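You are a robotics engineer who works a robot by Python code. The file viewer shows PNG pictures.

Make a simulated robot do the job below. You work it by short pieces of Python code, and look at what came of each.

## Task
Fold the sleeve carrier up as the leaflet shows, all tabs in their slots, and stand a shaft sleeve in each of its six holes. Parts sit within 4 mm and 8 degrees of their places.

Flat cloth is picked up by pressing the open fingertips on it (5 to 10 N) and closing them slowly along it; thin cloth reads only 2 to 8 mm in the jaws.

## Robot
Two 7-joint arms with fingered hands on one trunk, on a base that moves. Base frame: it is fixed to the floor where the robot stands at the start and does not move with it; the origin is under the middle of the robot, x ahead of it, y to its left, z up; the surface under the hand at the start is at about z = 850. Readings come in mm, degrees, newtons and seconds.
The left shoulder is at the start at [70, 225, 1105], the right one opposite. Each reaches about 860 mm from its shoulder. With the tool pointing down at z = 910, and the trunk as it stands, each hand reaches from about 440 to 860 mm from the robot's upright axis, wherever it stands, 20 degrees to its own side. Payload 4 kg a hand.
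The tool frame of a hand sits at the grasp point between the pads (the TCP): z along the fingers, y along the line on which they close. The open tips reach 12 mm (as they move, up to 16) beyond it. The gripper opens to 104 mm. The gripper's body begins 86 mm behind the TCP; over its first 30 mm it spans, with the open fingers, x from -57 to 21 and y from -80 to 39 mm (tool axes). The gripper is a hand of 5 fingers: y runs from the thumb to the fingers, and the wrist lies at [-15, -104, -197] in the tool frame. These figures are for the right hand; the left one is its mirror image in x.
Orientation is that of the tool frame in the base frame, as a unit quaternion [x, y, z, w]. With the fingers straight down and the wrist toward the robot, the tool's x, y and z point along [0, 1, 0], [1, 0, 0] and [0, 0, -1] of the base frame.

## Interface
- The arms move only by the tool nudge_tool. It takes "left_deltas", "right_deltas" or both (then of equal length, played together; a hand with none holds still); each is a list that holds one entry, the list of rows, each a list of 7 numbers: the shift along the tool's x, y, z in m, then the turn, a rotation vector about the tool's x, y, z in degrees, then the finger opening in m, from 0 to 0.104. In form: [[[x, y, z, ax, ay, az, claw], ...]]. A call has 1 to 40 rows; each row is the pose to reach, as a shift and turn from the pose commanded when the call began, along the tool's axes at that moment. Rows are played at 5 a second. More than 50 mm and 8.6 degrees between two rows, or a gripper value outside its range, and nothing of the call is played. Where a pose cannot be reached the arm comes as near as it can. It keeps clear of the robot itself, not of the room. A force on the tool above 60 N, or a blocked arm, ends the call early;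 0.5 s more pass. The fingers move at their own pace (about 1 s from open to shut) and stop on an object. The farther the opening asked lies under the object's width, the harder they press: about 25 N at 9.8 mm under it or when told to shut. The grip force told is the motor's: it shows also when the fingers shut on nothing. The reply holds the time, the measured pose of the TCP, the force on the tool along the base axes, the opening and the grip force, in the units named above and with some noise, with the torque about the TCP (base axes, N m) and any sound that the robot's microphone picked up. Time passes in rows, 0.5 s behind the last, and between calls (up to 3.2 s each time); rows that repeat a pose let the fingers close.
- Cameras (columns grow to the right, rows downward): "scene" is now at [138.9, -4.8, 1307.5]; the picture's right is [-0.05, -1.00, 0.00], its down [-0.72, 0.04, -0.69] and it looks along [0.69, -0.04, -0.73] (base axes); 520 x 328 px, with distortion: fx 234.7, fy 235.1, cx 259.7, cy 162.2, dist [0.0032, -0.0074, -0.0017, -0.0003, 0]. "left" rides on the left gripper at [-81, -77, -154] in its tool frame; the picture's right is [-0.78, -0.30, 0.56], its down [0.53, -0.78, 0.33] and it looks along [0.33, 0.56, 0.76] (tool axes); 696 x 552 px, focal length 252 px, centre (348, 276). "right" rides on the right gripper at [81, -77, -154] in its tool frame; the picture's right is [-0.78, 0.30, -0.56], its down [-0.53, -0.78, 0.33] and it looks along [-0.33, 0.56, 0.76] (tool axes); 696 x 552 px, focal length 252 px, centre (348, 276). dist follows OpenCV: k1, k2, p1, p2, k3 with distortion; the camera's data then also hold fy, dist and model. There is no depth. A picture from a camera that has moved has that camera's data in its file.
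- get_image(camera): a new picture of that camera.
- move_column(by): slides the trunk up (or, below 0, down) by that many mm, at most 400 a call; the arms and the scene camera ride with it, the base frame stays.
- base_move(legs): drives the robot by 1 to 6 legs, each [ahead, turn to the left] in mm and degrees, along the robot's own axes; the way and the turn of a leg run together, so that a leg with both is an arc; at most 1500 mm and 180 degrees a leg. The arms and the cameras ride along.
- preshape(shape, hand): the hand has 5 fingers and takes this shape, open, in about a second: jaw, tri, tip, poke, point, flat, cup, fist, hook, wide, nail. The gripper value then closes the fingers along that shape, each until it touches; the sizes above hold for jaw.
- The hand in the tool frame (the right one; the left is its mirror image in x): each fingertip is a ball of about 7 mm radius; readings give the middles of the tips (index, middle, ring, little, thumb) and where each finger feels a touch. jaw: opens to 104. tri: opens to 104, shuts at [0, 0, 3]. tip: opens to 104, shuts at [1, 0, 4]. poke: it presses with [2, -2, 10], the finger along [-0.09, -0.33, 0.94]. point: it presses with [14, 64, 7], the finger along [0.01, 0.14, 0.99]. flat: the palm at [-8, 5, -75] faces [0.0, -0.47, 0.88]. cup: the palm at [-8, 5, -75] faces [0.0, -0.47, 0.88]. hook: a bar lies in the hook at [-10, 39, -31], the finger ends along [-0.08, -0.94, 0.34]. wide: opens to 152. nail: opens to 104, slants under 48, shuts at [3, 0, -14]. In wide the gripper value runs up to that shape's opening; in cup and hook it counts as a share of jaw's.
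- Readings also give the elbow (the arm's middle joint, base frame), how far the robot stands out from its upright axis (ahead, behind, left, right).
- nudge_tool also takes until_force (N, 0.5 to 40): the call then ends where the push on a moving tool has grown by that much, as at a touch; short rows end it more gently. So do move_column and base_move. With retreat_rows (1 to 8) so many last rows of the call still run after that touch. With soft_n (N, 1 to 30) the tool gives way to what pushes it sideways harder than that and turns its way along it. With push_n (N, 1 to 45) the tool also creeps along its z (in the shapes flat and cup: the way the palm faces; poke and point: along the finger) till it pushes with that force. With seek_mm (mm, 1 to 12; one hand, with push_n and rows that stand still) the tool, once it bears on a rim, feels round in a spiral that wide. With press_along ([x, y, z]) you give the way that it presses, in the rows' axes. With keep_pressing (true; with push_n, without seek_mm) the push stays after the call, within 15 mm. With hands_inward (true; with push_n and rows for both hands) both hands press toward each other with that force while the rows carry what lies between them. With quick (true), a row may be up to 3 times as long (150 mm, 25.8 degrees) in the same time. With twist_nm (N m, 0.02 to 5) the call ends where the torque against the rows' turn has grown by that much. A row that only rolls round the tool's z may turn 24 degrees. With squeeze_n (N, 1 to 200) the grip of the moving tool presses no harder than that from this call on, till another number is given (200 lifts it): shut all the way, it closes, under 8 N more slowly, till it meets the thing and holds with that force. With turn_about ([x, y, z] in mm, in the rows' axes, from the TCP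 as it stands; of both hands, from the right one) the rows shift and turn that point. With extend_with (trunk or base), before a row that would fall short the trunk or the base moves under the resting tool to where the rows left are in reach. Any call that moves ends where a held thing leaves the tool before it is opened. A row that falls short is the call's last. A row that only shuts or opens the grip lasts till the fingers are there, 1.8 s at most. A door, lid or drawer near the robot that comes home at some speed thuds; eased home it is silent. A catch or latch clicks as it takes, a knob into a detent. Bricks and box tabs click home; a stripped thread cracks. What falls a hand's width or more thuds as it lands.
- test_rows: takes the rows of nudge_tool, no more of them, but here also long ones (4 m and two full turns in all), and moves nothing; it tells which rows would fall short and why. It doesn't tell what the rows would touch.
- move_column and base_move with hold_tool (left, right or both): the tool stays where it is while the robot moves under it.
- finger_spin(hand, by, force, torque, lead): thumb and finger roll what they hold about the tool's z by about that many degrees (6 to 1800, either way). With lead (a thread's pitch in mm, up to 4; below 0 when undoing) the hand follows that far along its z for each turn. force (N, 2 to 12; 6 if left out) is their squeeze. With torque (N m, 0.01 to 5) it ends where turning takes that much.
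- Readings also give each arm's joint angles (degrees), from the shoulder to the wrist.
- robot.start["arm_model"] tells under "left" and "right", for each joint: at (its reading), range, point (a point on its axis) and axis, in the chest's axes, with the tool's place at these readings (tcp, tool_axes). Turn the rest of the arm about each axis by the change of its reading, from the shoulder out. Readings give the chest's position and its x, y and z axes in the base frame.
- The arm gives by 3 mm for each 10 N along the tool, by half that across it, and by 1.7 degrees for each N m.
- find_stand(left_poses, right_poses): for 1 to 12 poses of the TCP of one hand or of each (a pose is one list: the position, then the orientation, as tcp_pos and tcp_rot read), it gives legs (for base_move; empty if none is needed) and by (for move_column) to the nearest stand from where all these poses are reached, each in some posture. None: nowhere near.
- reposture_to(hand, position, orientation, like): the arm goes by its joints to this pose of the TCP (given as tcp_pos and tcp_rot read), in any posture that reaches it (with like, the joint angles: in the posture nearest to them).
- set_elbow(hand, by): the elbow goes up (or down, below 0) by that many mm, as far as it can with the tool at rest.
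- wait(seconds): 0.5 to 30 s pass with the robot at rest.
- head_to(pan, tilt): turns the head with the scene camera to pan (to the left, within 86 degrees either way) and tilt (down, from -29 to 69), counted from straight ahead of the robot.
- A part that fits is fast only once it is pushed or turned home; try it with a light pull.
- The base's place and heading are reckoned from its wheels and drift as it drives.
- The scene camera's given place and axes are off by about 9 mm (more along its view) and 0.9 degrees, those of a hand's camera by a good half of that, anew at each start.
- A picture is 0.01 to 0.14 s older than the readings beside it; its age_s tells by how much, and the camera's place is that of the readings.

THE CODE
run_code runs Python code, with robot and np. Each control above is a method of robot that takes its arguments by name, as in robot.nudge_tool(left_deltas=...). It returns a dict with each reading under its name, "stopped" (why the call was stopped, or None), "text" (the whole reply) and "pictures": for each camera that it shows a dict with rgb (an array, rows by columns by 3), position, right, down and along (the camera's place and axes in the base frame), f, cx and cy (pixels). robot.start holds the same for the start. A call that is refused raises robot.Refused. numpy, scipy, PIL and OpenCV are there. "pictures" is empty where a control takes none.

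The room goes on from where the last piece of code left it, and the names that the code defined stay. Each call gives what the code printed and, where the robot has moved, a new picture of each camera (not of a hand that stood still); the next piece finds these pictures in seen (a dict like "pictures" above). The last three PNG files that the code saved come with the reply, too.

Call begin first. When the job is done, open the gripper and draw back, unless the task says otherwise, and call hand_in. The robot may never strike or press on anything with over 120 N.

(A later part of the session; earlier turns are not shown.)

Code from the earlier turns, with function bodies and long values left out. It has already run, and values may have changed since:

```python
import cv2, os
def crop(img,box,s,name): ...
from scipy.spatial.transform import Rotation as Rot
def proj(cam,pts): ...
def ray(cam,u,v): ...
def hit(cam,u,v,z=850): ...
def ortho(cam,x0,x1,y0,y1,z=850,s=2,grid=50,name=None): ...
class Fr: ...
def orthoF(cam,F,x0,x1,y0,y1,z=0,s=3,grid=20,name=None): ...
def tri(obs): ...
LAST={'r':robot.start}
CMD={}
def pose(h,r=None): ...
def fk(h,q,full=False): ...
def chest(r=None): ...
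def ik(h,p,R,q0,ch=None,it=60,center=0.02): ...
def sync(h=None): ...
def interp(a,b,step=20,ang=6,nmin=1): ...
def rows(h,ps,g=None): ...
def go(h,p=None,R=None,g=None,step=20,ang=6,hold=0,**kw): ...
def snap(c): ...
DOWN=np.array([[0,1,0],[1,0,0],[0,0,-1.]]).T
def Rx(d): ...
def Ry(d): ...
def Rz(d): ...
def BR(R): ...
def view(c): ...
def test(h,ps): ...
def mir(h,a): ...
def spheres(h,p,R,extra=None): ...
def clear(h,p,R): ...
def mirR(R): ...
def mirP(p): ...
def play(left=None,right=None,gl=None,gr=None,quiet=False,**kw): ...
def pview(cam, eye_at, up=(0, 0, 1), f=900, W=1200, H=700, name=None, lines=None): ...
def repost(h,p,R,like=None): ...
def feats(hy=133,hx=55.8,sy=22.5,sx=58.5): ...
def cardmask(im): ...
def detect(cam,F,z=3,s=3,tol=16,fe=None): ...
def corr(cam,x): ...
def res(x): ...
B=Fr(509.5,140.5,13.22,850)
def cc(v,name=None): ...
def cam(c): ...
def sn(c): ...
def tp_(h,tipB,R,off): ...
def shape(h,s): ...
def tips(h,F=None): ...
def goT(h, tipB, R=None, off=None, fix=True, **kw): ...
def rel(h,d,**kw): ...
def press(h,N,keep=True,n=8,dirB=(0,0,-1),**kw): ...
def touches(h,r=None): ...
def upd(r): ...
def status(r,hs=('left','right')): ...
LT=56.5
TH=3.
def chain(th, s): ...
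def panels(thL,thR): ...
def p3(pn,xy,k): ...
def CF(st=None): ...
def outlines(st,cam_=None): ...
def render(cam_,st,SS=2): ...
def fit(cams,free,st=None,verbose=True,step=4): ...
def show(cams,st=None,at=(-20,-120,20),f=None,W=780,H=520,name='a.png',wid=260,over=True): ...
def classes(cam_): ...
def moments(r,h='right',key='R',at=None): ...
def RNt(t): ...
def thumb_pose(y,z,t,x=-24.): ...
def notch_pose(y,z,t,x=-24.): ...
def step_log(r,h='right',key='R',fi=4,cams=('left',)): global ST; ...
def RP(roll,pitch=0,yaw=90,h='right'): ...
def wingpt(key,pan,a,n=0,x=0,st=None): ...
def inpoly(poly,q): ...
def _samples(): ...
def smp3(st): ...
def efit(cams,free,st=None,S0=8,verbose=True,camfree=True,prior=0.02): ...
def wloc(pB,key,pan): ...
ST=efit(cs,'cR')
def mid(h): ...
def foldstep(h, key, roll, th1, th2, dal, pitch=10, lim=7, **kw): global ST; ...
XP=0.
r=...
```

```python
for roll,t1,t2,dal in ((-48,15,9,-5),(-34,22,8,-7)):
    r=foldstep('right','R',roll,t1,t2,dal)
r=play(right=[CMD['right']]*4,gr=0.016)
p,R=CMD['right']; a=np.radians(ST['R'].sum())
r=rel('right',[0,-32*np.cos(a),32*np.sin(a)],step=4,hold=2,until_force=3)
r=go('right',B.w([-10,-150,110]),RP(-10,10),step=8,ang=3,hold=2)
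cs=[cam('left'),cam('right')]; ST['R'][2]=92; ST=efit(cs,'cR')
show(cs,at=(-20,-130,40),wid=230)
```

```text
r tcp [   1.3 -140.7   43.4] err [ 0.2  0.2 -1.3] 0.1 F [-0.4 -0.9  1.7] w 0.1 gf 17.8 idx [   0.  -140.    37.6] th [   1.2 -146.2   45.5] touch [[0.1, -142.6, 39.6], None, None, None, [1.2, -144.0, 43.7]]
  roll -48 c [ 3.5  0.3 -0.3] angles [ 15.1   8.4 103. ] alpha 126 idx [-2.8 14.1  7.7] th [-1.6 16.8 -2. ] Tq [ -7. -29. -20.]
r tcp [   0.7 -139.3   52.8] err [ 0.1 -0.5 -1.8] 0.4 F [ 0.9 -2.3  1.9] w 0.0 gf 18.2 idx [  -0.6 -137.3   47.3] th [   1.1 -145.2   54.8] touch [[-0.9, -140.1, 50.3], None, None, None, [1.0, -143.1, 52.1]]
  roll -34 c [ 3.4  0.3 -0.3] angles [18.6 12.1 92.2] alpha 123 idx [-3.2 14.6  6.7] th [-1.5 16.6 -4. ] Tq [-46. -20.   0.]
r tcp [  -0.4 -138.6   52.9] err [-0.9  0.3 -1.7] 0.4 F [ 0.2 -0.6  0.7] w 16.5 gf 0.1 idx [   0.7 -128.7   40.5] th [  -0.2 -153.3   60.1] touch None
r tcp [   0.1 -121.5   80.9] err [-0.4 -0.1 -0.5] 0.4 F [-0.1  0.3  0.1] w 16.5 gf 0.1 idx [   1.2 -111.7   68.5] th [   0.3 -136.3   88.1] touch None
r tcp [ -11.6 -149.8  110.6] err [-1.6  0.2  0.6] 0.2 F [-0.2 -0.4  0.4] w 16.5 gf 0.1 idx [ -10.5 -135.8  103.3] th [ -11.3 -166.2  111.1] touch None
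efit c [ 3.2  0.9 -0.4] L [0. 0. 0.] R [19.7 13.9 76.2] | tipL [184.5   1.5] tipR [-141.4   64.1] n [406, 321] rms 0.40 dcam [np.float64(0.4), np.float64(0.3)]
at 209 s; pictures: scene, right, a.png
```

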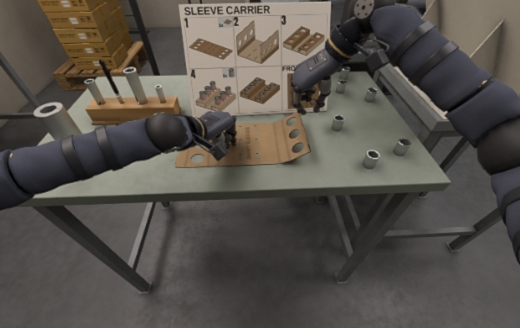

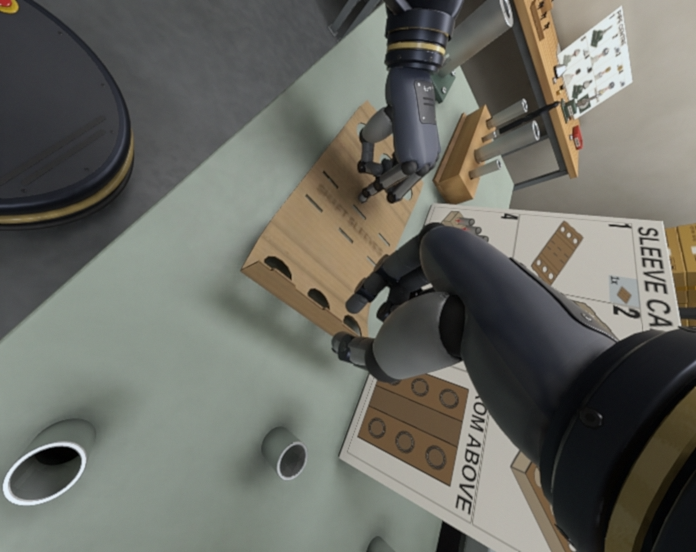

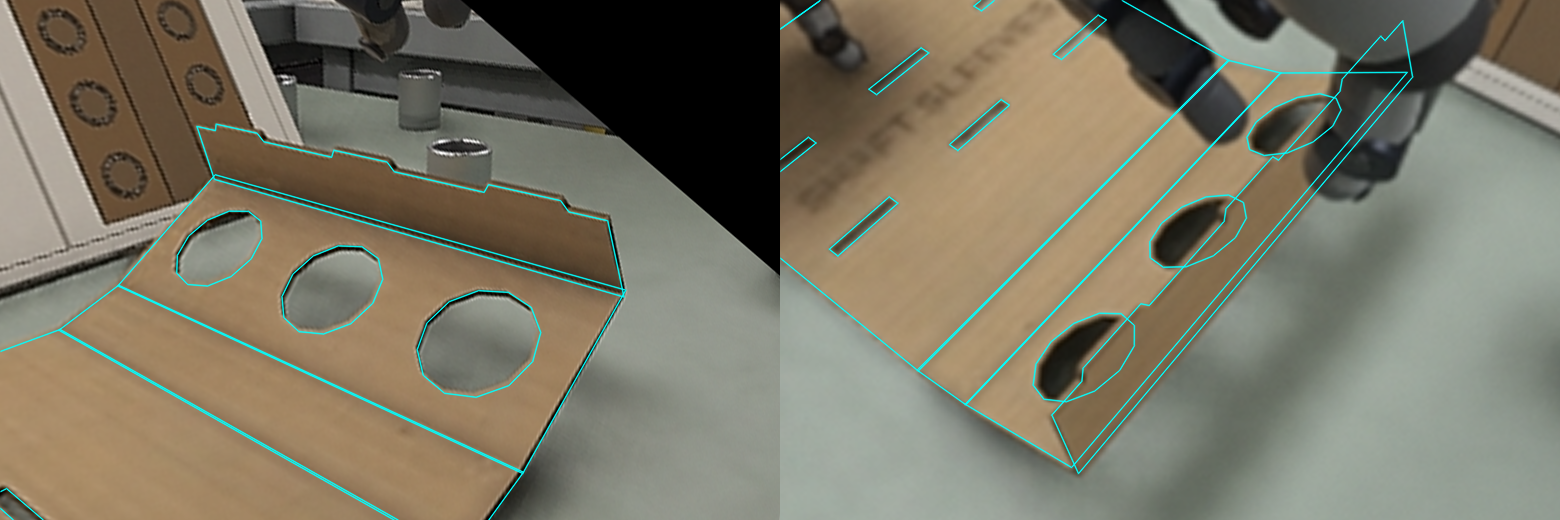

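```python
for i in range(3):
    r=upd(robot.wait(seconds=8)); cs=[cam('left'),cam('right')]; ST=efit(cs,'cR',S0=6)
status(r)
```

```text
efit c [ 3.2  0.7 -0.4] L [0. 0. 0.] R [19.8 13.7 76.2] | tipL [184.5   1.5] tipR [-141.5   64.1] n [404, 324] rms 0.40 dcam [np.float64(0.4), np.float64(0.2)]
efit c [ 3.2  0.7 -0.4] L [0. 0. 0.] R [19.6 14.  76.2] | tipL [184.5   1.5] tipR [-141.5   64. ] n [403, 325] rms 0.40 dcam [np.float64(0.4), np.float64(0.3)]
efit c [ 1.7  1.3 -0.4] L [0. 0. 0.] R [19.7 13.6 76.1] | tipL [184.5   1.5] tipR [-141.7   64. ] n [405, 320] rms 0.40 dcam [np.float64(0.4), np.float64(0.1)]
l tcp [-8.6 43.9 12.3] err [ 0.5 -0.9  0.9] 0.2 F [0.  0.5 9.8] w 0.1 gf 0.1 idx [-6.3 39.7  9.6] th [-26.2  49.4  49.4] touch [[-2.8, 35.6, 4.7], None, None, None, None]
r tcp [ -11.6 -149.9  110.6] err [-1.6  0.1  0.6] 0.3 F [ 0. -0. -0.] w 16.5 gf 0.1 idx [ -10.5 -135.9  103.3] th [ -11.3 -166.3  111.1] touch None
at 233 s; pictures: scene
```

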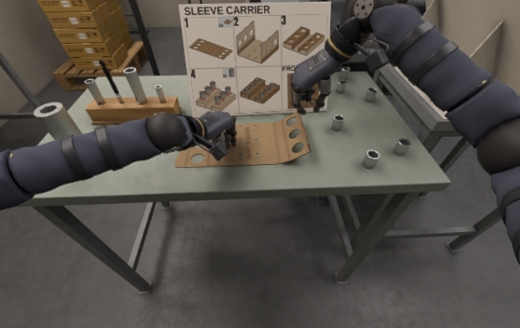

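```python
def RK(h,roll=20,yaw=30,pitch=28):
    R=Rx(roll)@Rz(yaw)@Ry(-pitch)@DOWN
    return BR(R if h=='right' else mirR(R))
def tipto(h,tB,Rw=None,comp=0.,**kw):
    Rw=CMD[h][1] if Rw is None else Rw; off=np.array(LAST['r'][h+'_fingertips'][0]); err=pose(h)[0]-CMD[h][0]
    return go(h,B.w(tB)-Rw@off-comp*err,Rw,**kw)
r=go('right',B.w([-10,-185,110]),RK('right'),step=10,ang=5,quiet=True)
shape('right','poke'); r=play(right=[CMD['right']]*3,quiet=True); sync('right')
XC=-10
r=tipto('right',wingpt('R',2,4,-22,XC),step=8,hold=3)
r=tipto('right',wingpt('R',2,4,-11,XC),step=3,hold=3,comp=0.7)
cs=[cam('left'),cam('right')]; ST=efit(cs,'cR'); print(wloc(tips('right')[0],'R',2),r['right_joint angles'])
show(cs,at=(-20,-140,40),wid=200)
```

```text
poke 0.0 [[1.7, 5.6, 5.3], [-8.7, -2.3, -41.5], [-25.6, -6.8, -50.2], [-38.5, -8.3, -56.0], [10.7, 1.0, -39.8]]
r tcp [ -10.4 -170.4   53.3] err [ 0.2  0.5 -0.7] 0.0 F [-0.2 -0.2 -0.2] w 0.0 gf 0.0 idx [  -9.2 -167.2   51.7] th [ -32.8 -187.5   83.9] touch None
r tcp [  -9.3 -161.6   52.5] err [ 1.3 -0.6  1.6] 0.2 F [0.5 0.2 0.2] w 0.0 gf 0.1 idx [  -8.1 -158.3   50.9] th [ -31.7 -178.6   83.2] touch None
efit c [ 2.1  1.6 -0.4] L [0. 0. 0.] R [18.8 14.7 74.9] | tipL [184.5   1.5] tipR [-142.2   63.8] n [405, 320] rms 0.37 dcam [np.float64(0.6), np.float64(0.3)]
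[ -9.1   6.2 -12.8] [40.8, 52.5, -43.9, 104.2, 60.5, -23.7, 21.1]
at 243 s; pictures: scene, right, a.png
```

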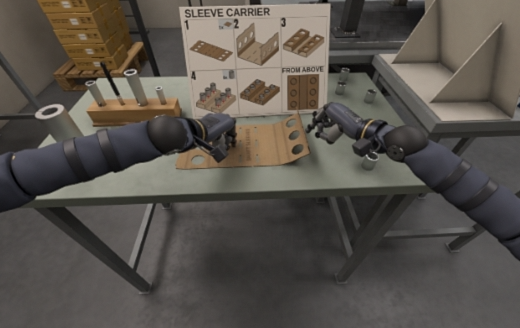

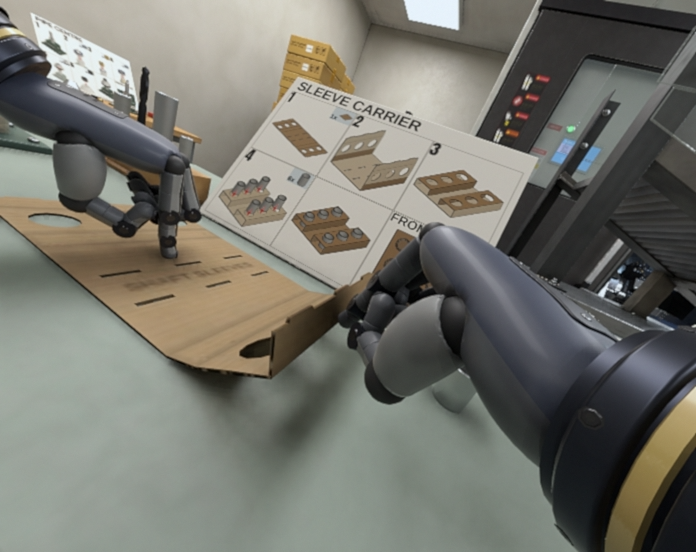

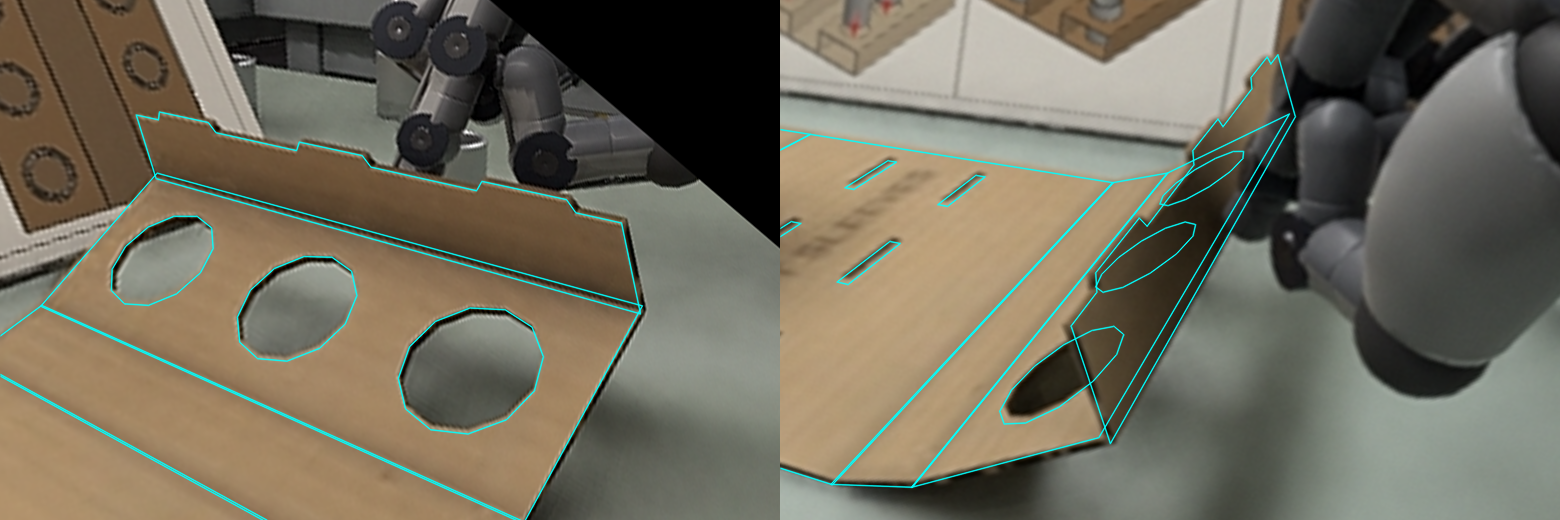

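```python
def cmdtip(h): return B.l(CMD[h][0]+CMD[h][1]@np.array(LAST['r'][h+'_fingertips'][0]))
def corner(key,th,x=0):
    st=dict(ST); st[key]=np.array([th[0],th[1],ST[key][2]]); return wingpt(key,2,0,0,x,st)
def cornerstep(h,key,t1,t2,extra=(0,0),fit_=True,**kw):
    global ST
    c0=corner(key,ST[key]); p0,R0=CMD[h]; th0=ST[key][:2]; ps=[]
    n=int(max(3,np.ceil(np.linalg.norm(corner(key,(t1,t2))-c0)/2.5)))
    for i in range(1,n+1):
        d=corner(key,th0+(np.array([t1,t2])-th0)*i/n)-c0+np.r_[0,extra]*i/n; d[0]=0; ps.append((p0+B.R@d,R0))
    r=play(**{h:ps+[ps[-1]]*3},**kw)
    st=dict(ST); st[key]=np.array([t1,t2,ST[key][2]])
    ST=efit([cam('left'),cam('right')],'c'+key,st,verbose=False)
    o=(tips(h)[0]-corner(key,ST[key]))[1:]; s=-1 if key=='R' else 1
    f=(B.R.T@np.array(r.get(h+'_mean force',r[h+'_contact_force'])))[1:]; P_,_=chain(ST[key],s); m=[-s*((P_[2]-p)[0]*f[1]-(P_[2]-p)[1]*f[0]) for p in P_[:2]]
    print('  aim',t1,t2,'c',ST['c'],'angles',ST[key],'ball-corner',o,'dir %.0f'%np.degrees(np.arctan2(o[1],s*o[0])),'Fdir %.0f'%np.degrees(np.arctan2(f[1],s*f[0])),'M',np.round(m),'tip',P_[3])
    return r
r=tipto('right',wingpt('R',2,4,-7.5,XC),step=2,hold=3,comp=0.7)
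ST=efit([cam('left'),cam('right')],'cR'); print(wloc(tips('right')[0],'R',2))
for t1,t2,ex in ((24,21,(1,-0.5)),(30,28,(1,-0.5)),(36,36,(0.7,-0.5))):
    r=cornerstep('right','R',t1,t2,ex)
    if r['stopped'] or np.linalg.norm(r['right_mean force'])>9: break
show([cam('left'),cam('right')],at=(-20,-120,45),wid=200)
```

```text
r tcp [ -10.8 -158.9   50.7] err [ 0.2 -2.1  3. ] 0.3 F [ 0.3 -4.5  2.6] w 0.0 gf 0.1 idx [  -9.6 -155.7   49.1] th [ -33.4 -175.8   81.3] touch [[-5.9, -147.9, 46.9], None, None, None, None]
efit c [ 2.2  1.1 -0.3] L [0. 0. 0.] R [18.8 14.6 78.6] | tipL [184.5   1.5] tipR [-140.7   63.3] n [405, 312] rms 0.38 dcam [np.float64(0.8), np.float64(0.5)]
[-10.9   4.8  -9.6]
r tcp [ -10.1 -149.3   60.2] err [ 0.9 -1.6  2.1] 0.2 F [-0.3 -4.5  3.1] w 0.0 gf 0.1 idx [  -8.9 -146.1   58.6] th [ -32.7 -166.3   90.8] touch [[-4.6, -138.7, 54.6], None, None, None, None]
  aim 24 21 c [ 2.1  1.6 -0.3] angles [24.1 20.3 85.4] ball-corner [-5.6  7. ] dir 52 Fdir 35 M [25. 51.] tip [-126.8   70.1]
r tcp [ -11.6 -137.1   71.9] err [-0.5 -2.   3.5] 0.3 F [-0.4 -4.2  4.3] w 0.0 gf 0.0 idx [  -9.6 -133.7   71.2] th [ -34.2 -154.1  102.4] touch [[-6.4, -125.9, 67.3], None, None, None, None]
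  aim 30 28 c [ 2.1  1.1 -0.3] angles [32.4 24.5 85.2] ball-corner [-3.9  8.5] dir 65 Fdir 46 M [29. 65.] tip [-111.9   77.5]
r tcp [ -10.9 -119.8   79.9] err [0.2 0.3 4.2] 0.3 F [ 1.3 -3.3  4.8] w 0.0 gf 0.1 idx [ -10.6 -116.8   78.3] th [ -33.5 -136.8  110.4] touch [[-8.0, -110.0, 75.0], None, None, None, None]
  aim 36 36 c [ 1.9  1.3 -0.4] angles [38.6 32.6 89.6] ball-corner [-1.5  7.1] dir 78 Fdir 55 M [48. 91.] tip [-93.9  79.1]
at 251 s; pictures: scene, right, a.png
```

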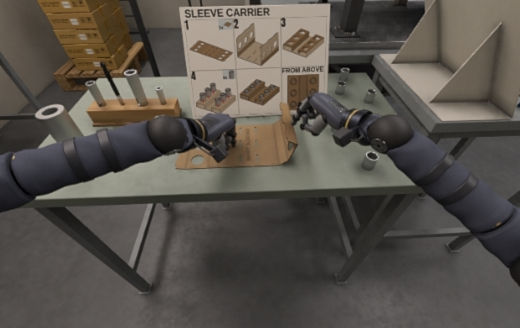

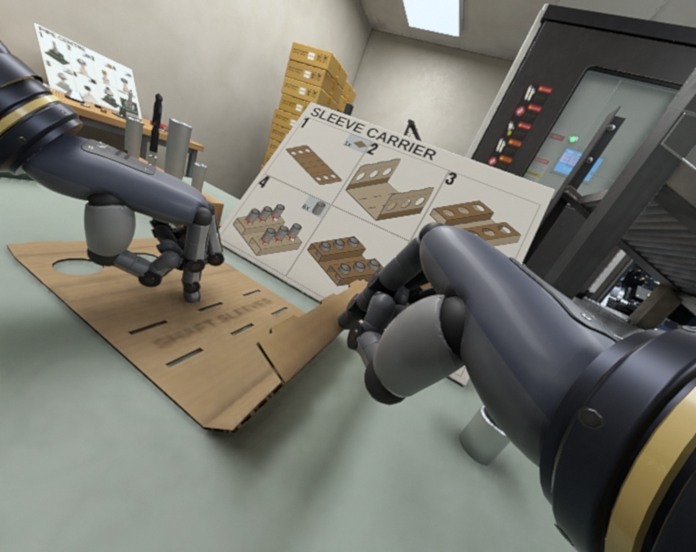

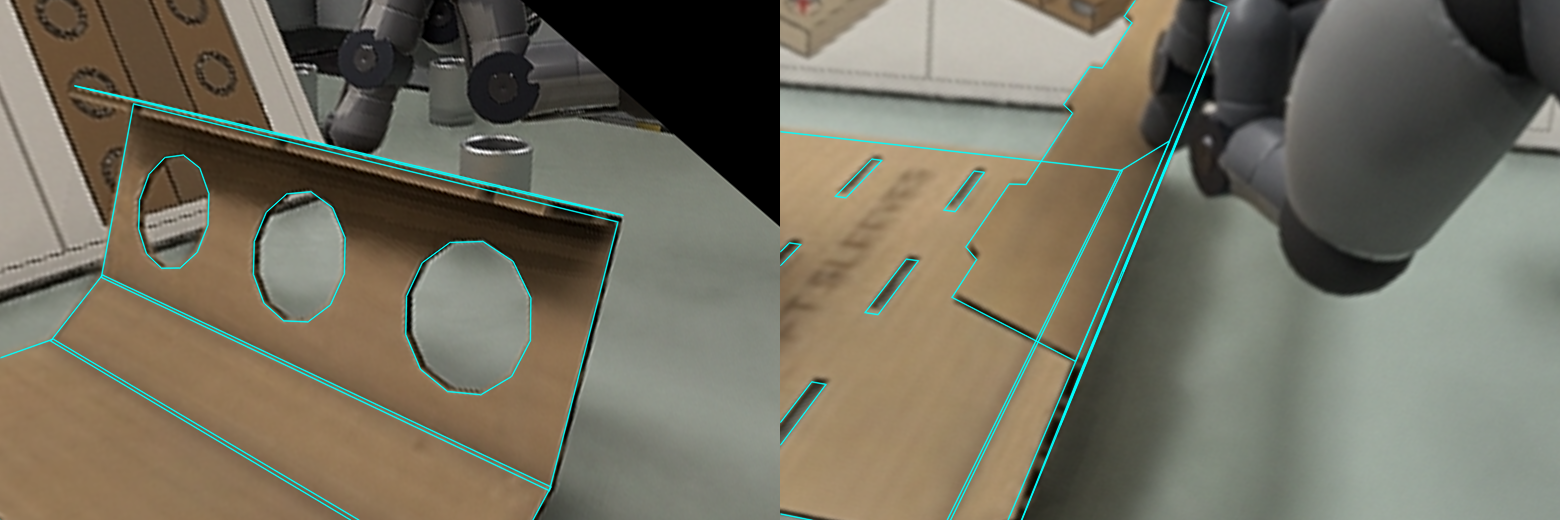

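```python
for t1,t2,ex in ((42,44,(0,0)),(44,56,(0,0)),(45,70,(0,0)),(45,84,(0,0))):
    r=cornerstep('right','R',t1,t2,ex)
    if r['stopped'] or np.linalg.norm(r['right_mean force'])>10 or not r.get('right_touch') or abs(ST['R'][0]-t1)>10: break
show([cam('left'),cam('right')],at=(-20,-90,40),wid=200)
```

```text
r tcp [ -10.9 -104.5   81. ] err [0.2 0.2 1.2] 0.1 F [-0.5 -2.   3.2] w 0.0 gf 0.1 idx [ -21.7 -104.3   78.7] th [ -33.4 -121.5  111.6] touch [[-15.8, -104.8, 71.4], None, None, None, None]
  aim 42 44 c [ 1.8  1.3 -0.5] angles [28.9 60.9 70.7] ball-corner [-4.7  8.1] dir 60 Fdir 58 M [ 67. 115.] tip [-78.2  78.6]
at 254 s; pictures: scene, right, a.png
```

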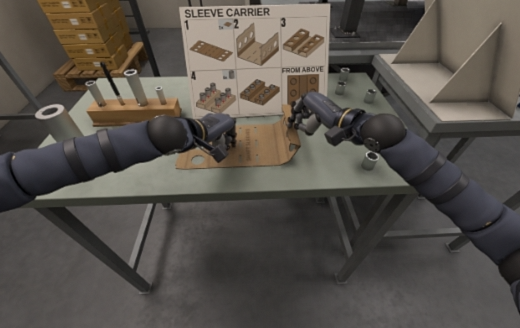

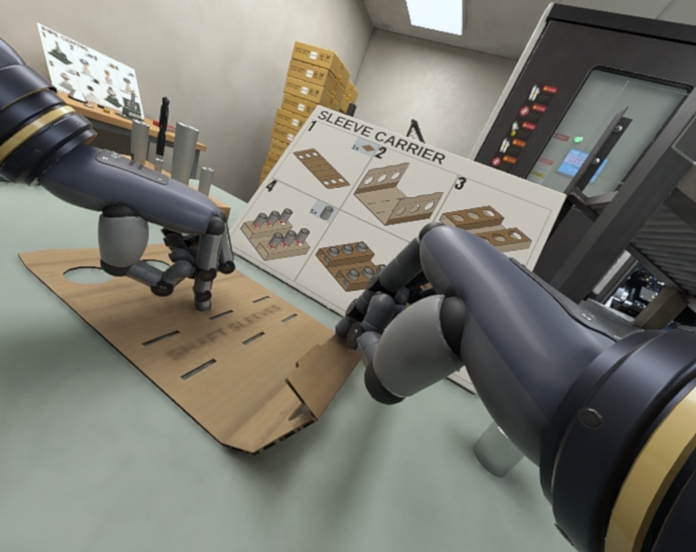

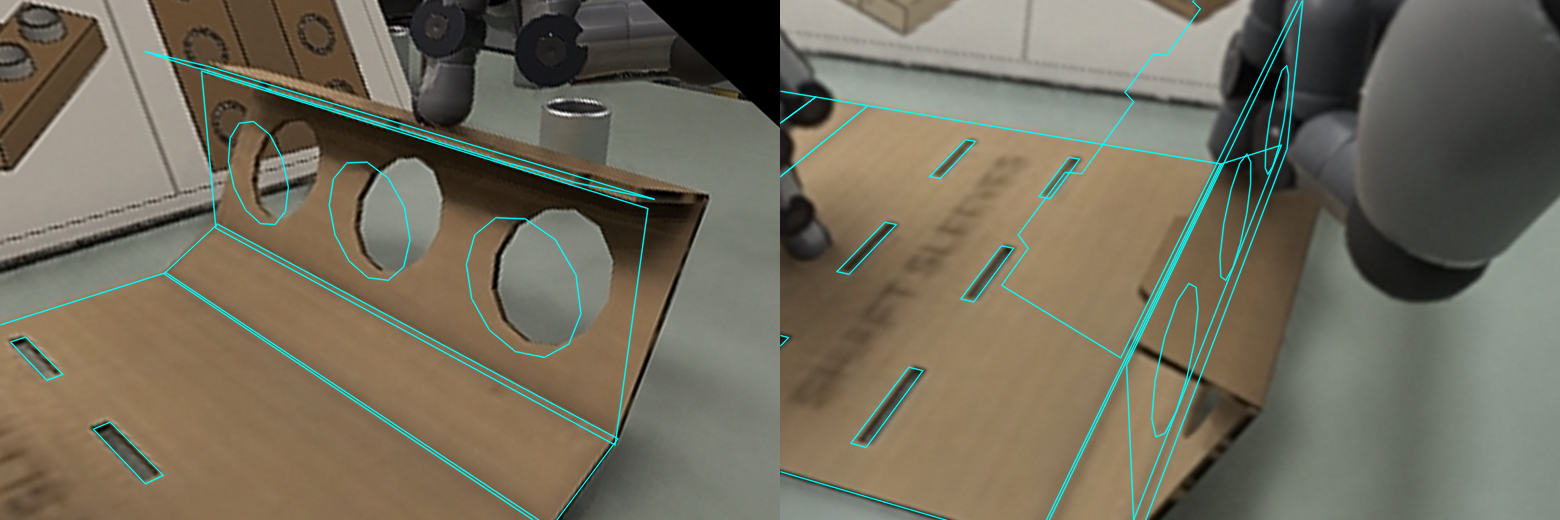

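```python
def mfit(cams,key,starts,free=None,st=None):
    best=None
    for th in starts:
        s0=dict(st or ST); s0[key]=np.array(th,float)
        s=efit(cams,free or key,s0,verbose=False,camfree=False); sc=efit.score
        if best is None or sc>best[0]: best=(sc,s)
    return efit(cams,'c'+key,best[1],S0=5)
import inspect
_efit=efit
def score(cams,st):
    # strength of the picture's edges under the model's wing edges
    F=CF(st); Pm,T,Ov,N,pn=smp3(st); tot=0
    for c in cams:
        im=cv2.GaussianBlur(np.log(c['rgb'].astype(np.float32)+25),(0,0),0.7)
        e=F.l(c['position']); k=np.sign(((e-Pm)*N).sum(1)); Q=Pm+k[:,None]*N*TH/2
        u=proj(c,F.w(Q)); tt=proj(c,F.w(Q+T*0.5))-u; tt/=np.linalg.norm(tt,axis=1)[:,None]; nn=np.c_[tt[:,1],-tt[:,0]]
        f=lambda G:cv2.remap(im,np.nan_to_num(G[:,0:1],nan=-5).astype(np.float32),np.nan_to_num(G[:,1:2],nan=-5).astype(np.float32),cv2.INTER_LINEAR,borderMode=cv2.BORDER_REPLICATE)[:,0]
        a,b=f(u+nn),f(u-nn); card=((a[:,0]-a[:,2]>0.17)|(b[:,0]-b[:,2]>0.17))
        tot+=(np.minimum(np.linalg.norm(a-b,axis=1),0.3)*card).sum()
    return tot
def mfit(cams,key,starts,st=None):
    res_=[]
    for th in starts:
        s0=dict(st or ST); s0[key]=np.array(th,float)
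        s=efit(cams,key,s0,verbose=False); res_.append((score(cams,s),s))
    res_.sort(key=lambda t:-t[0]); print([(round(a),b[key]) for a,b in res_[:3]])
    return efit(cams,'c'+key,res_[0][1],S0=5)
cs=[cam('left'),cam('right')]
ST=mfit(cs,'R',[(35,35,95),(40,35,100),(35,40,110),(30,40,95)])
print(wloc(tips('right')[0],'R',2),r['right_fingertips'])
show(cs,at=(-20,-110,50),wid=200)
```

```text
[(166, array([ 30.4,  34.9, 101.1])), (166, array([ 30.3,  35. , 101. ])), (165, array([ 30.1,  35.5, 107.7]))]
efit c [ 1.8  1.  -0.4] L [0. 0. 0.] R [ 30.2  35.2 100.8] | tipL [184.5   1.5] tipR [-100.7   71.7] n [387, 279] rms 0.34 dcam [np.float64(0.5), np.float64(0.3)]
[-22.8  20.9  -8. ] [[4.9, -9.6, -2.6], [-8.6, -4.3, -46.7], [-26.0, -6.9, -53.9], [-36.5, -9.3, -62.0], [6.4, -3.3, -41.0]]
at 254 s; pictures: a.png
```

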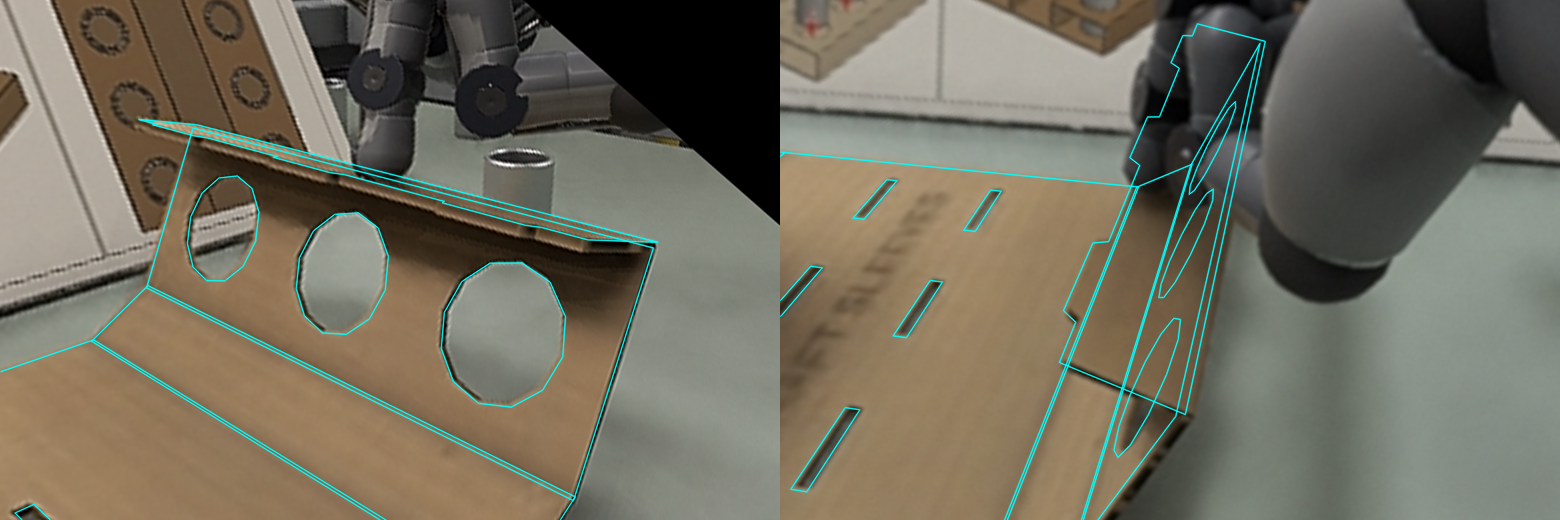

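```python
r=rel('right',[0,-14,22],step=3,hold=2)
Rk=RK('right',0,25,48)
r=go('right',B.w([-62,-120,115]),Rk,step=8,ang=4,hold=1,quiet=True)
shape('right','poke'); r=play(right=[CMD['right']]*3); sync('right')
cs=[cam('left'),cam('right')]; print([B.l(c['position']) for c in cs])
ST=mfit(cs,'R',[(25,22,78),(28,28,80)])
show(cs,at=(-20,-110,50),wid=230)
```

```text
r tcp [ -10.9 -117.7  102.3] err [0.1 1.  0.5] 0.2 F [ 0.2  0.2 -0.3] w 0.0 gf 0.1 idx [ -11.5 -113.4  100.3] th [ -33.4 -134.6  133. ] touch None
poke 0.0 [[2.4, -2.8, 2.2], [-8.6, -4.3, -46.7], [-26.0, -6.9, -53.9], [-36.5, -9.3, -62.0], [6.4, -3.3, -41.0]]
r tcp [ -61.1 -119.4  115. ] err [0.9 0.6 0. ] 0.5 F [0.1 0.  0.3] w 0.0 gf 0.0 idx [ -62.4 -117.3  111.5] th [ -93.2 -127.5  140.2] touch None
[array([-163.4,   42.8,  129.8]), array([-245.7, -113.5,  158.1])]
[(177, array([20.8, 19.5, 75.6])), (176, array([20.8, 19.4, 75.8]))]
efit c [ 1.8  1.7 -0.4] L [0. 0. 0.] R [20.6 19.6 75.6] | tipL [184.5   1.5] tipR [-135.    68.8] n [402, 367] rms 0.35 dcam [np.float64(0.5), np.float64(0.2)]
at 260 s; pictures: scene, right, a.png
```

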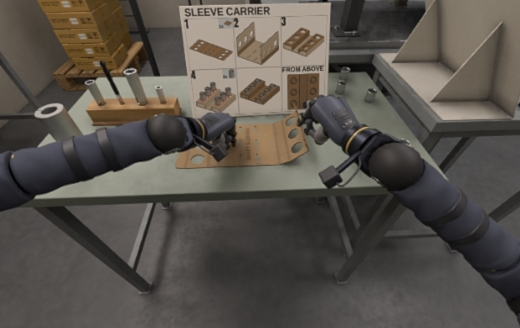

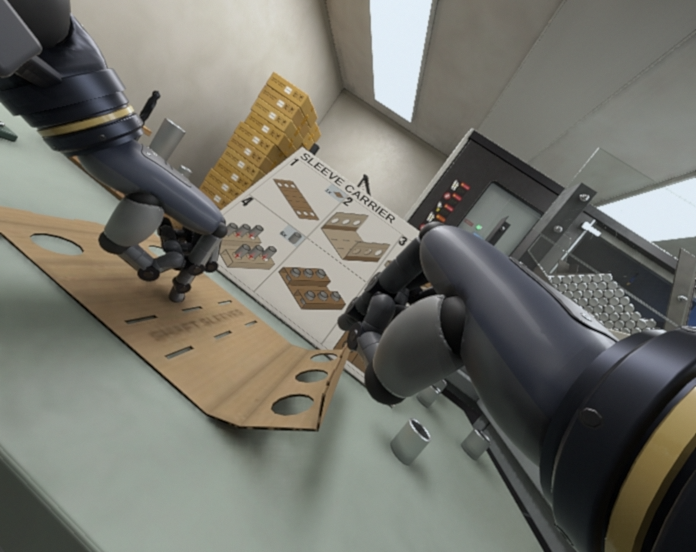

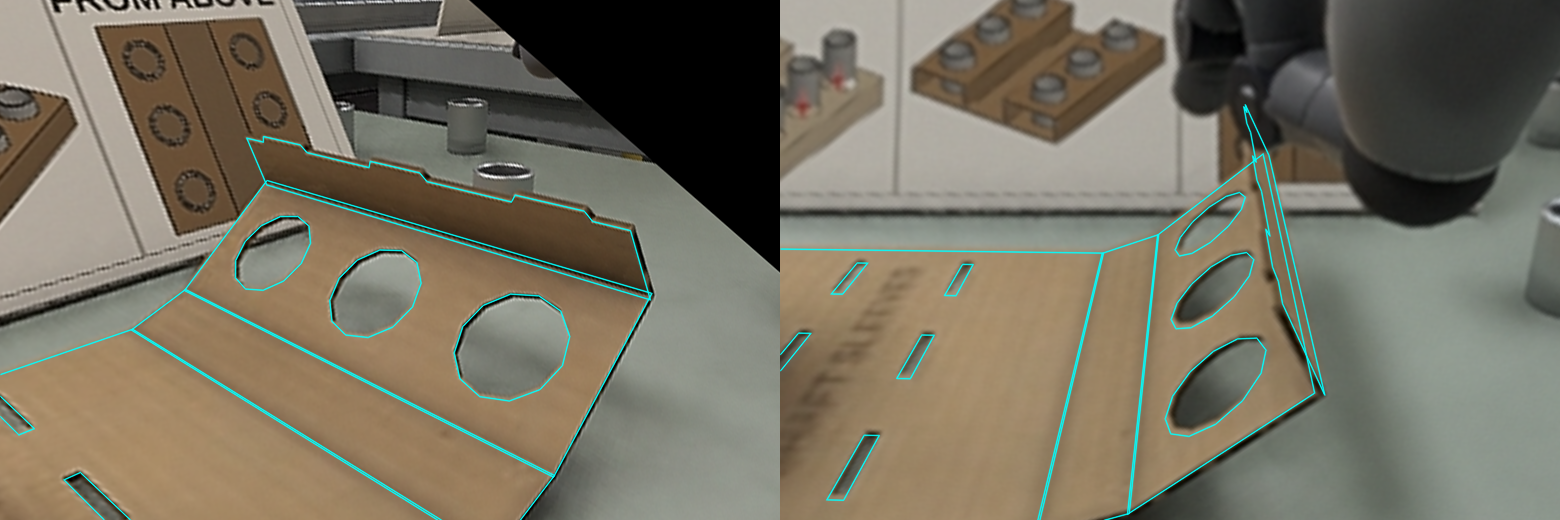

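```python
Rk=RK('right',0,10,48); XC=-64
r=tipto('right',wingpt('R',2,30,-35,XC),Rk,step=8,ang=4,quiet=True)
r=tipto('right',wingpt('R',2,3.5,-20,XC),Rk,step=6,hold=3,quiet=True); sync('right')
r=tipto('right',wingpt('R',2,3.5,-12,XC),step=3,hold=3,comp=0.5)
ST=efit([cam('left'),cam('right')],'cR'); print(wloc(tips('right')[0],'R',2))
r=tipto('right',wingpt('R',2,3.5,-8,XC),step=2,hold=2,comp=0.7)
ST=efit([cam('left'),cam('right')],'cR'); print(wloc(tips('right')[0],'R',2))
for t1,t2,ex in ((27,26,(0.7,-0.4)),(35,32,(0.3,-0.3)),(43,38,(0,0))):
    r=cornerstep('right','R',t1,t2,ex); print(wloc(tips('right')[0],'R',2))
    if r['stopped'] or np.linalg.norm(r['right_mean force'])>9 or abs(ST['R'][0]-t1)>8: break
show([cam('left'),cam('right')],at=(-40,-110,45),wid=200)
```

```text
r tcp [ -62.1 -154.1   57.2] err [ 0.5  0.9 -1.9] 0.0 F [-0.1  0.1 -0.1] w 0.0 gf 0.0 idx [ -62.7 -151.8   53.6] th [ -95.4 -153.6   82.1] touch None
efit c [ 1.4  1.2 -0.4] L [0. 0. 0.] R [21.1 18.7 75.2] | tipL [184.5   1.5] tipR [-135.5   68.8] n [401, 288] rms 0.36 dcam [np.float64(0.5), np.float64(0.3)]
[-63.2   2.7  -9.8]
r tcp [ -62.  -150.8   57.2] err [ 1.2  1.9 -1.3] 0.0 F [ 0.1 -0.6  0.1] w 0.0 gf 0.0 idx [ -62.7 -148.5   53.6] th [ -95.4 -150.3   82.1] touch [[-61.8, -142.6, 51.6], None, None, None, None]
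efit c [ 1.6  1.  -0.4] L [0. 0. 0.] R [21.  18.9 72.2] | tipL [184.5   1.5] tipR [-136.6   69.3] n [402, 295] rms 0.37 dcam [np.float64(0.6), np.float64(0.4)]
[-63.4   4.5  -6.4]
r tcp [ -63.5 -140.1   68.9] err [-0.3  1.5 -0.6] 0.1 F [ 0.7 -0.8  0.8] w 0.0 gf 0.1 idx [ -60.7 -138.9   68.1] th [ -96.9 -139.5   93.8] touch [[-60.8, -132.5, 64.6], None, None, None, None]
  aim 27 26 c [ 1.5  1.3 -0.4] angles [24.1 21.5 76.3] ball-corner [ 1.2 15.6] dir 94 Fdir 45 M [-11.   0.] tip [-128.6   72.8]
[-61.3  13.7  -7.6]
r tcp [ -62.3 -120.6   83.7] err [ 0.9  0.7 -1.4] 0.0 F [ 0.1 -1.1  0.7] w 0.0 gf 0.1 idx [ -61.5 -117.    80.1] th [ -95.7 -120.1  108.6] touch [[-61.3, -114.1, 76.1], None, None, None, None]
  aim 35 32 c [ 1.9  1.6 -0.4] angles [31.7 26.1 78.9] ball-corner [11.7 17.2] dir 124 Fdir 33 M [31. 32.] tip [-112.8   79.4]
[-62.7  20.   -4.7]
r tcp [-61.4 -94.8  96.3] err [ 1.8  2.1 -0.9] 0.0 F [ 0.   0.1 -0.2] w 0.0 gf 0.1 idx [-60.3 -92.3  94. ] th [-94.8 -94.3 121.2] touch None
  aim 43 38 c [ 2.1  1.1 -0.5] angles [21.5 67.2 41.1] ball-corner [10.  26.5] dir 111 Fdir -120 M [-3. -6.] tip [-88.1  85.9]
[-61.6  26.4  -9.6]
at 275 s; pictures: scene, right, a.png
```

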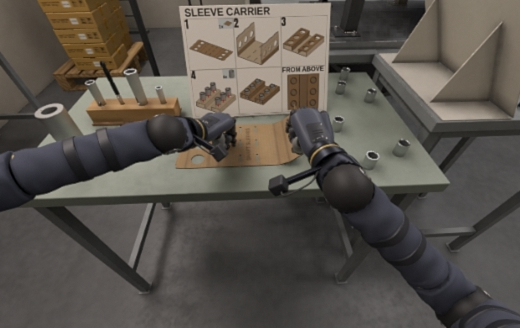

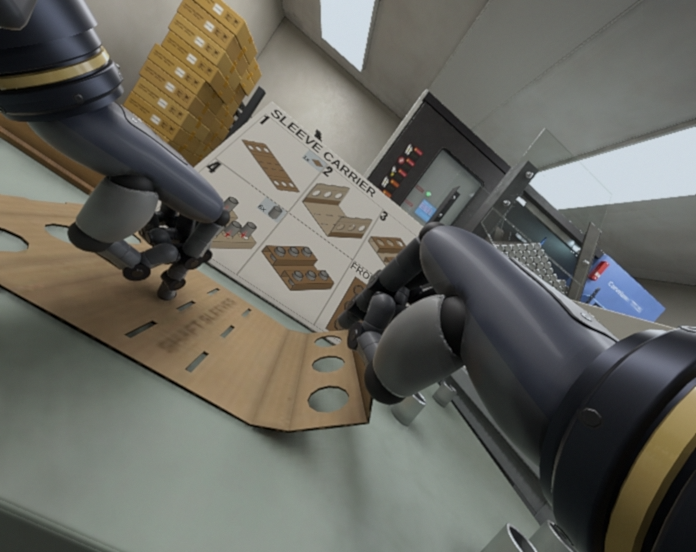

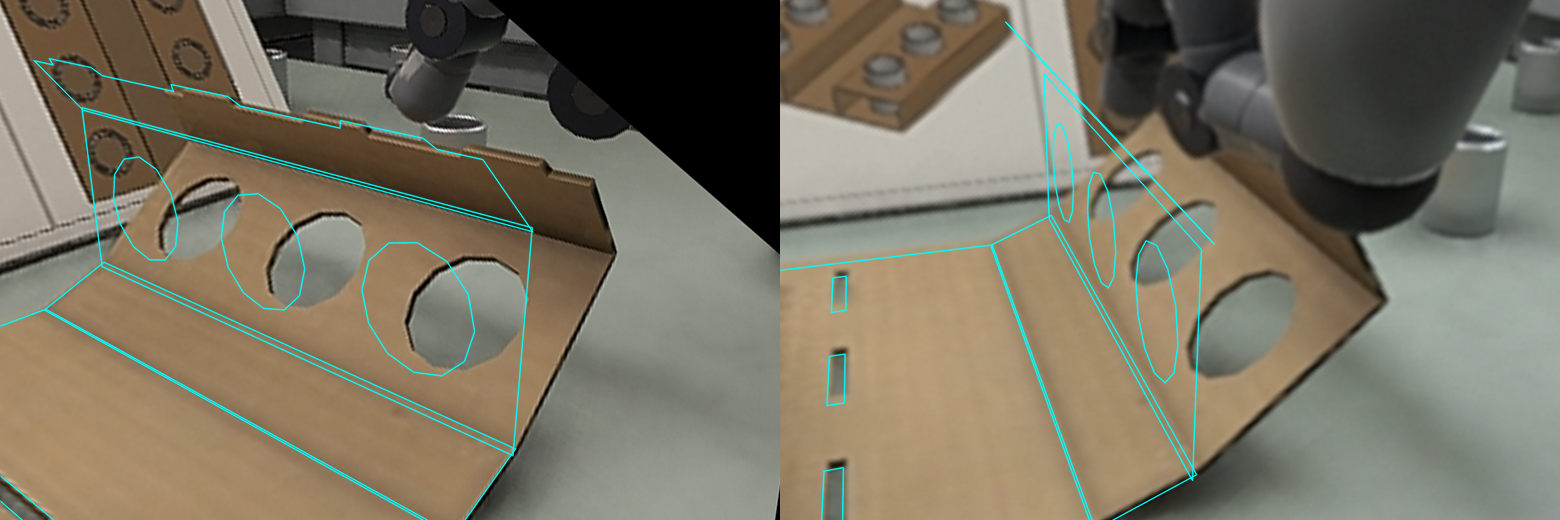

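```python
cs=[cam('left'),cam('right')]; ST=mfit(cs,'R',[(22,20,76),(25,23,76)])
r=go('right',B.w([-40,-150,125]),RP(15,20,60),step=10,ang=5,quiet=True)
shape('right','tip'); r=play(right=[CMD['right']]*5,gr=0.05); ft=np.array(r['right_fingertips']); print(ft[[0,4]])
def thumbto(h,tB,Rw=None,comp=0.,off=None,**kw):
    Rw=CMD[h][1] if Rw is None else Rw; off=np.array(LAST['r'][h+'_fingertips'][4]) if off is None else off; err=pose(h)[0]-CMD[h][0]
    return go(h,B.w(tB)-Rw@off-comp*err,Rw,**kw)
XC=-27.5; Rw=RP(38,10)
t0=wingpt('R',1,LT-10,-12,XC); print(t0,clear('right',B.w(t0)-Rw@ft[4],Rw))
r=thumbto('right',t0+[0,-40,55],Rw,step=10,ang=5,quiet=True)
r=thumbto('right',t0+[0,-35,5],Rw,step=8,hold=2,quiet=True); sync('right')
r=thumbto('right',t0,Rw,step=4,hold=3,until_force=3)
cs=[cam('left'),cam('right')]; ST=efit(cs,'cR'); print(wloc(tips('right')[4],'R',1))
show(cs,at=(-30,-130,45),wid=220)
```

```text
[(163, array([21.8, 18.6, 75.6])), (163, array([21.8, 18.6, 75.7]))]
efit c [ 1.9  1.1 -0.5] L [0. 0. 0.] R [21.7 18.7 75.7] | tipL [184.5   1.5] tipR [-134.6   69.3] n [402, 322] rms 0.36 dcam [np.float64(0.6), np.float64(0.5)]
tip 93.2 [[0.0, 55.5, 3.6], [-8.6, -4.3, -46.7], [-26.0, -6.9, -53.9], [-35.9, -9.3, -62.0], [0.1, -55.4, 2.9]]
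r tcp [ -41.1 -149.6  123.1] err [-1.1  0.4 -1.9] 0.4 F [-0.1 -0.1 -0.1] w 50.0 gf 0.0 idx [ -24.4 -123.6  130.7] th [ -55.3 -175.1  108.3] touch None
[[ -0.1  31.4   5. ]
 [ -0.5 -32.7   2.5]]
[ -26.7 -144.    32.2] (8, 135)
r tcp [ -28.4 -121.5   53.7] err [-0.8 -1.8 -0.5] 0.3 F [-0.1  0.2 -0.2] w 50.0 gf 0.1 idx [-27.3 -93.7  69.1] th [ -27.7 -145.8   31.7] touch None
efit c [ 1.9  1.7 -0.3] L [0. 0. 0.] R [21.9 18.  76.1] | tipL [184.5   1.5] tipR [-135.   69.] n [398, 256] rms 0.37 dcam [np.float64(0.4), np.float64(0.3)]
[-28.7  48.1 -13.5]
at 287 s; pictures: scene, right, a.png
```

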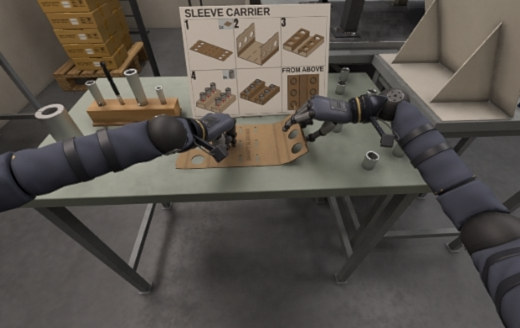

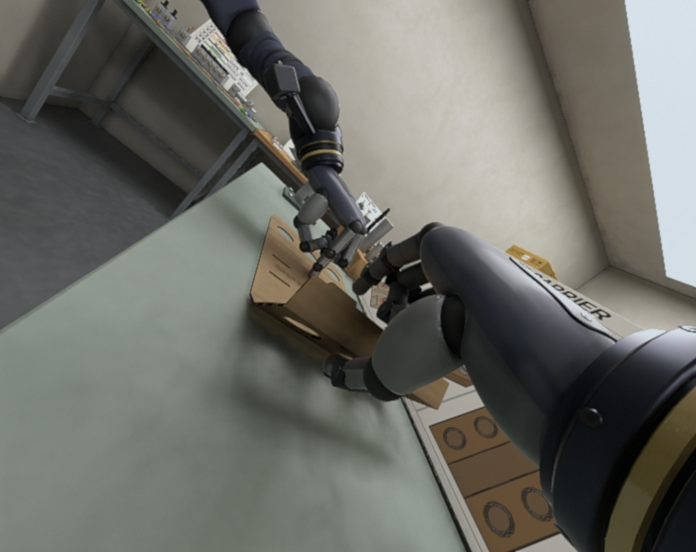

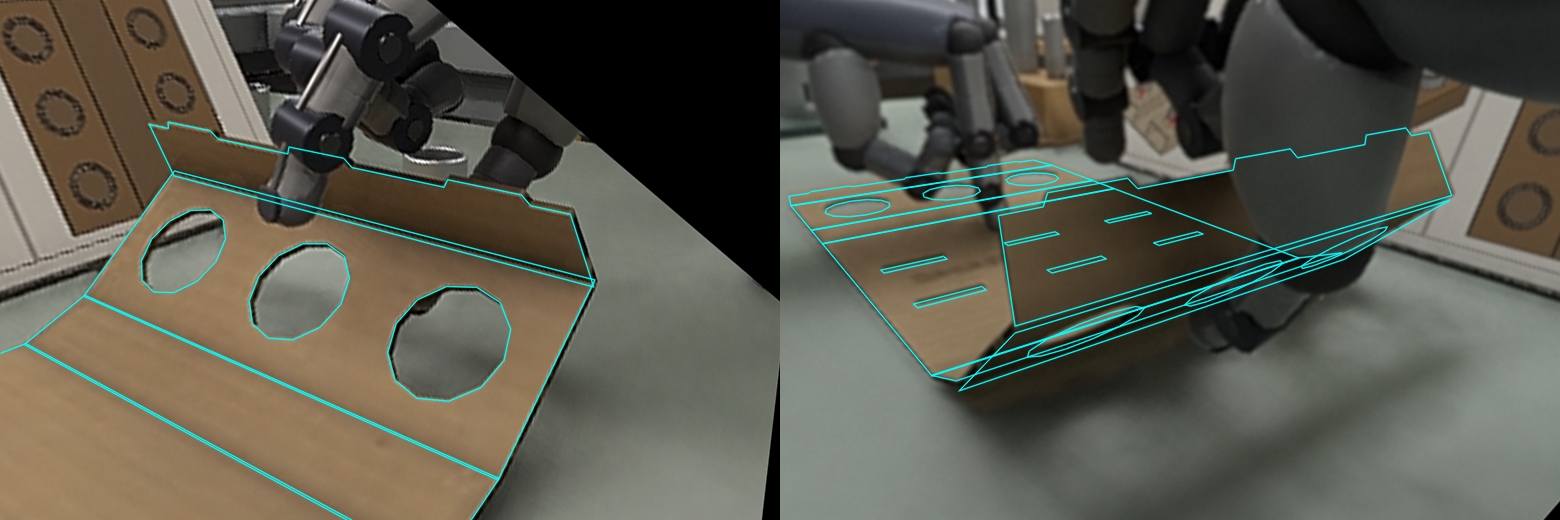

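```python
def thumbstep(h,key,t1,t2,a=LT-10,n=-7.8,Rw=None,**kw):
    global ST
    th0=ST[key].copy(); off=np.array(LAST['r'][h+'_fingertips'][4]); p0,R0=CMD[h]; Rw=R0 if Rw is None else Rw
    l0=wloc(B.l(p0+R0@off),key,1); err=B.R.T@(pose(h)[0]-p0); ps=[]; N=8
    rv=Rot.from_matrix(R0.T@Rw).as_rotvec()
    for i in range(1,N+1):
        u=i/N; st=dict(ST); st[key]=th0+(np.array([t1,t2,th0[2]])-th0)*u
        Ri=R0@Rot.from_rotvec(rv*u).as_matrix()
        ps.append((B.w(wingpt(key,1,l0[1]+(a-l0[1])*u,l0[2]+(n-l0[2])*u,XC,st)-0.5*u*err)-Ri@off,Ri))
    r=play(**{h:ps+[ps[-1]]*3},**kw)
    ST=efit([cam('left'),cam('right')],'c'+key,st,verbose=False)
    print('  aim',t1,t2,'c',ST['c'],'angles',ST[key],'thumb on T',wloc(tips(h)[4],key,1),'index on I',wloc(tips(h)[0],key,2))
    return r
for t1,t2 in ((32,25),(44,30),(55,33),(64,34)):
    r=thumbstep('right','R',t1,t2)
    if r['stopped'] or np.linalg.norm(r['right_mean force'])>7 or abs(ST['R'][0]-t1)>9: break
show([cam('left'),cam('right')],at=(-30,-90,50),wid=220)
```

```text
r tcp [ -26.  -107.8   71.7] err [ 0.9 -3.  -0.6] 0.3 F [-0.2 -0.9 -0.9] w 50.5 gf 0.1 idx [-24.9 -80.   87.1] th [ -25.3 -132.1   49.7] touch [None, None, None, None, [-25.9, -126.0, 53.1]]
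  aim 32 25 c [ 2.2  1.8 -0.3] angles [33.6 22.1 76.3] thumb on T [-26.8  47.3  -9.5] index on I [-26.7  51.3  20.2]
r tcp [-25.1 -92.4  85.6] err [ 2.2 -3.1  1.2] 0.3 F [-0.8 -1.3 -1. ] w 50.4 gf 0.0 idx [-24.  -64.6 101. ] th [ -25.8 -117.    63.1] touch [None, None, None, None, [-24.8, -109.1, 64.8]]
  aim 44 30 c [ 2.1  1.3 -0.4] angles [47.2 26.6 77.1] thumb on T [-27.1  47.2 -10. ] index on I [-25.6  52.4  -0.8]
r tcp [-26.1 -76.4  91.4] err [ 0.6 -1.7  0.5] 0.2 F [ 0.6 -2.  -0.7] w 50.5 gf 0.1 idx [-25.  -48.6 106.8] th [ -25.  -101.6   69.1] touch [None, None, None, None, [-25.0, -93.8, 68.1]]
  aim 55 33 c [ 1.7  1.1 -0.4] angles [57.1 29.7 79.6] thumb on T [-25.9  46.3  -8.2] index on I [-26.4  50.4 -15.7]
r tcp [-26.4 -65.6  93.9] err [ 1.5 -2.3 -0.1] 0.3 F [ 0.3 -1.8  0. ] w 50.1 gf 0.0 idx [-25.3 -37.8 109.3] th [-25.7 -89.2  70.8] touch [None, None, None, None, [-26.3, -82.9, 70.7]]
  aim 64 34 c [ 2.   1.4 -0.4] angles [66.4 31.4 78.9] thumb on T [-27.   44.7  -8.5] index on I [-27.   42.9 -25.6]
at 297 s; pictures: scene, right, a.png
```

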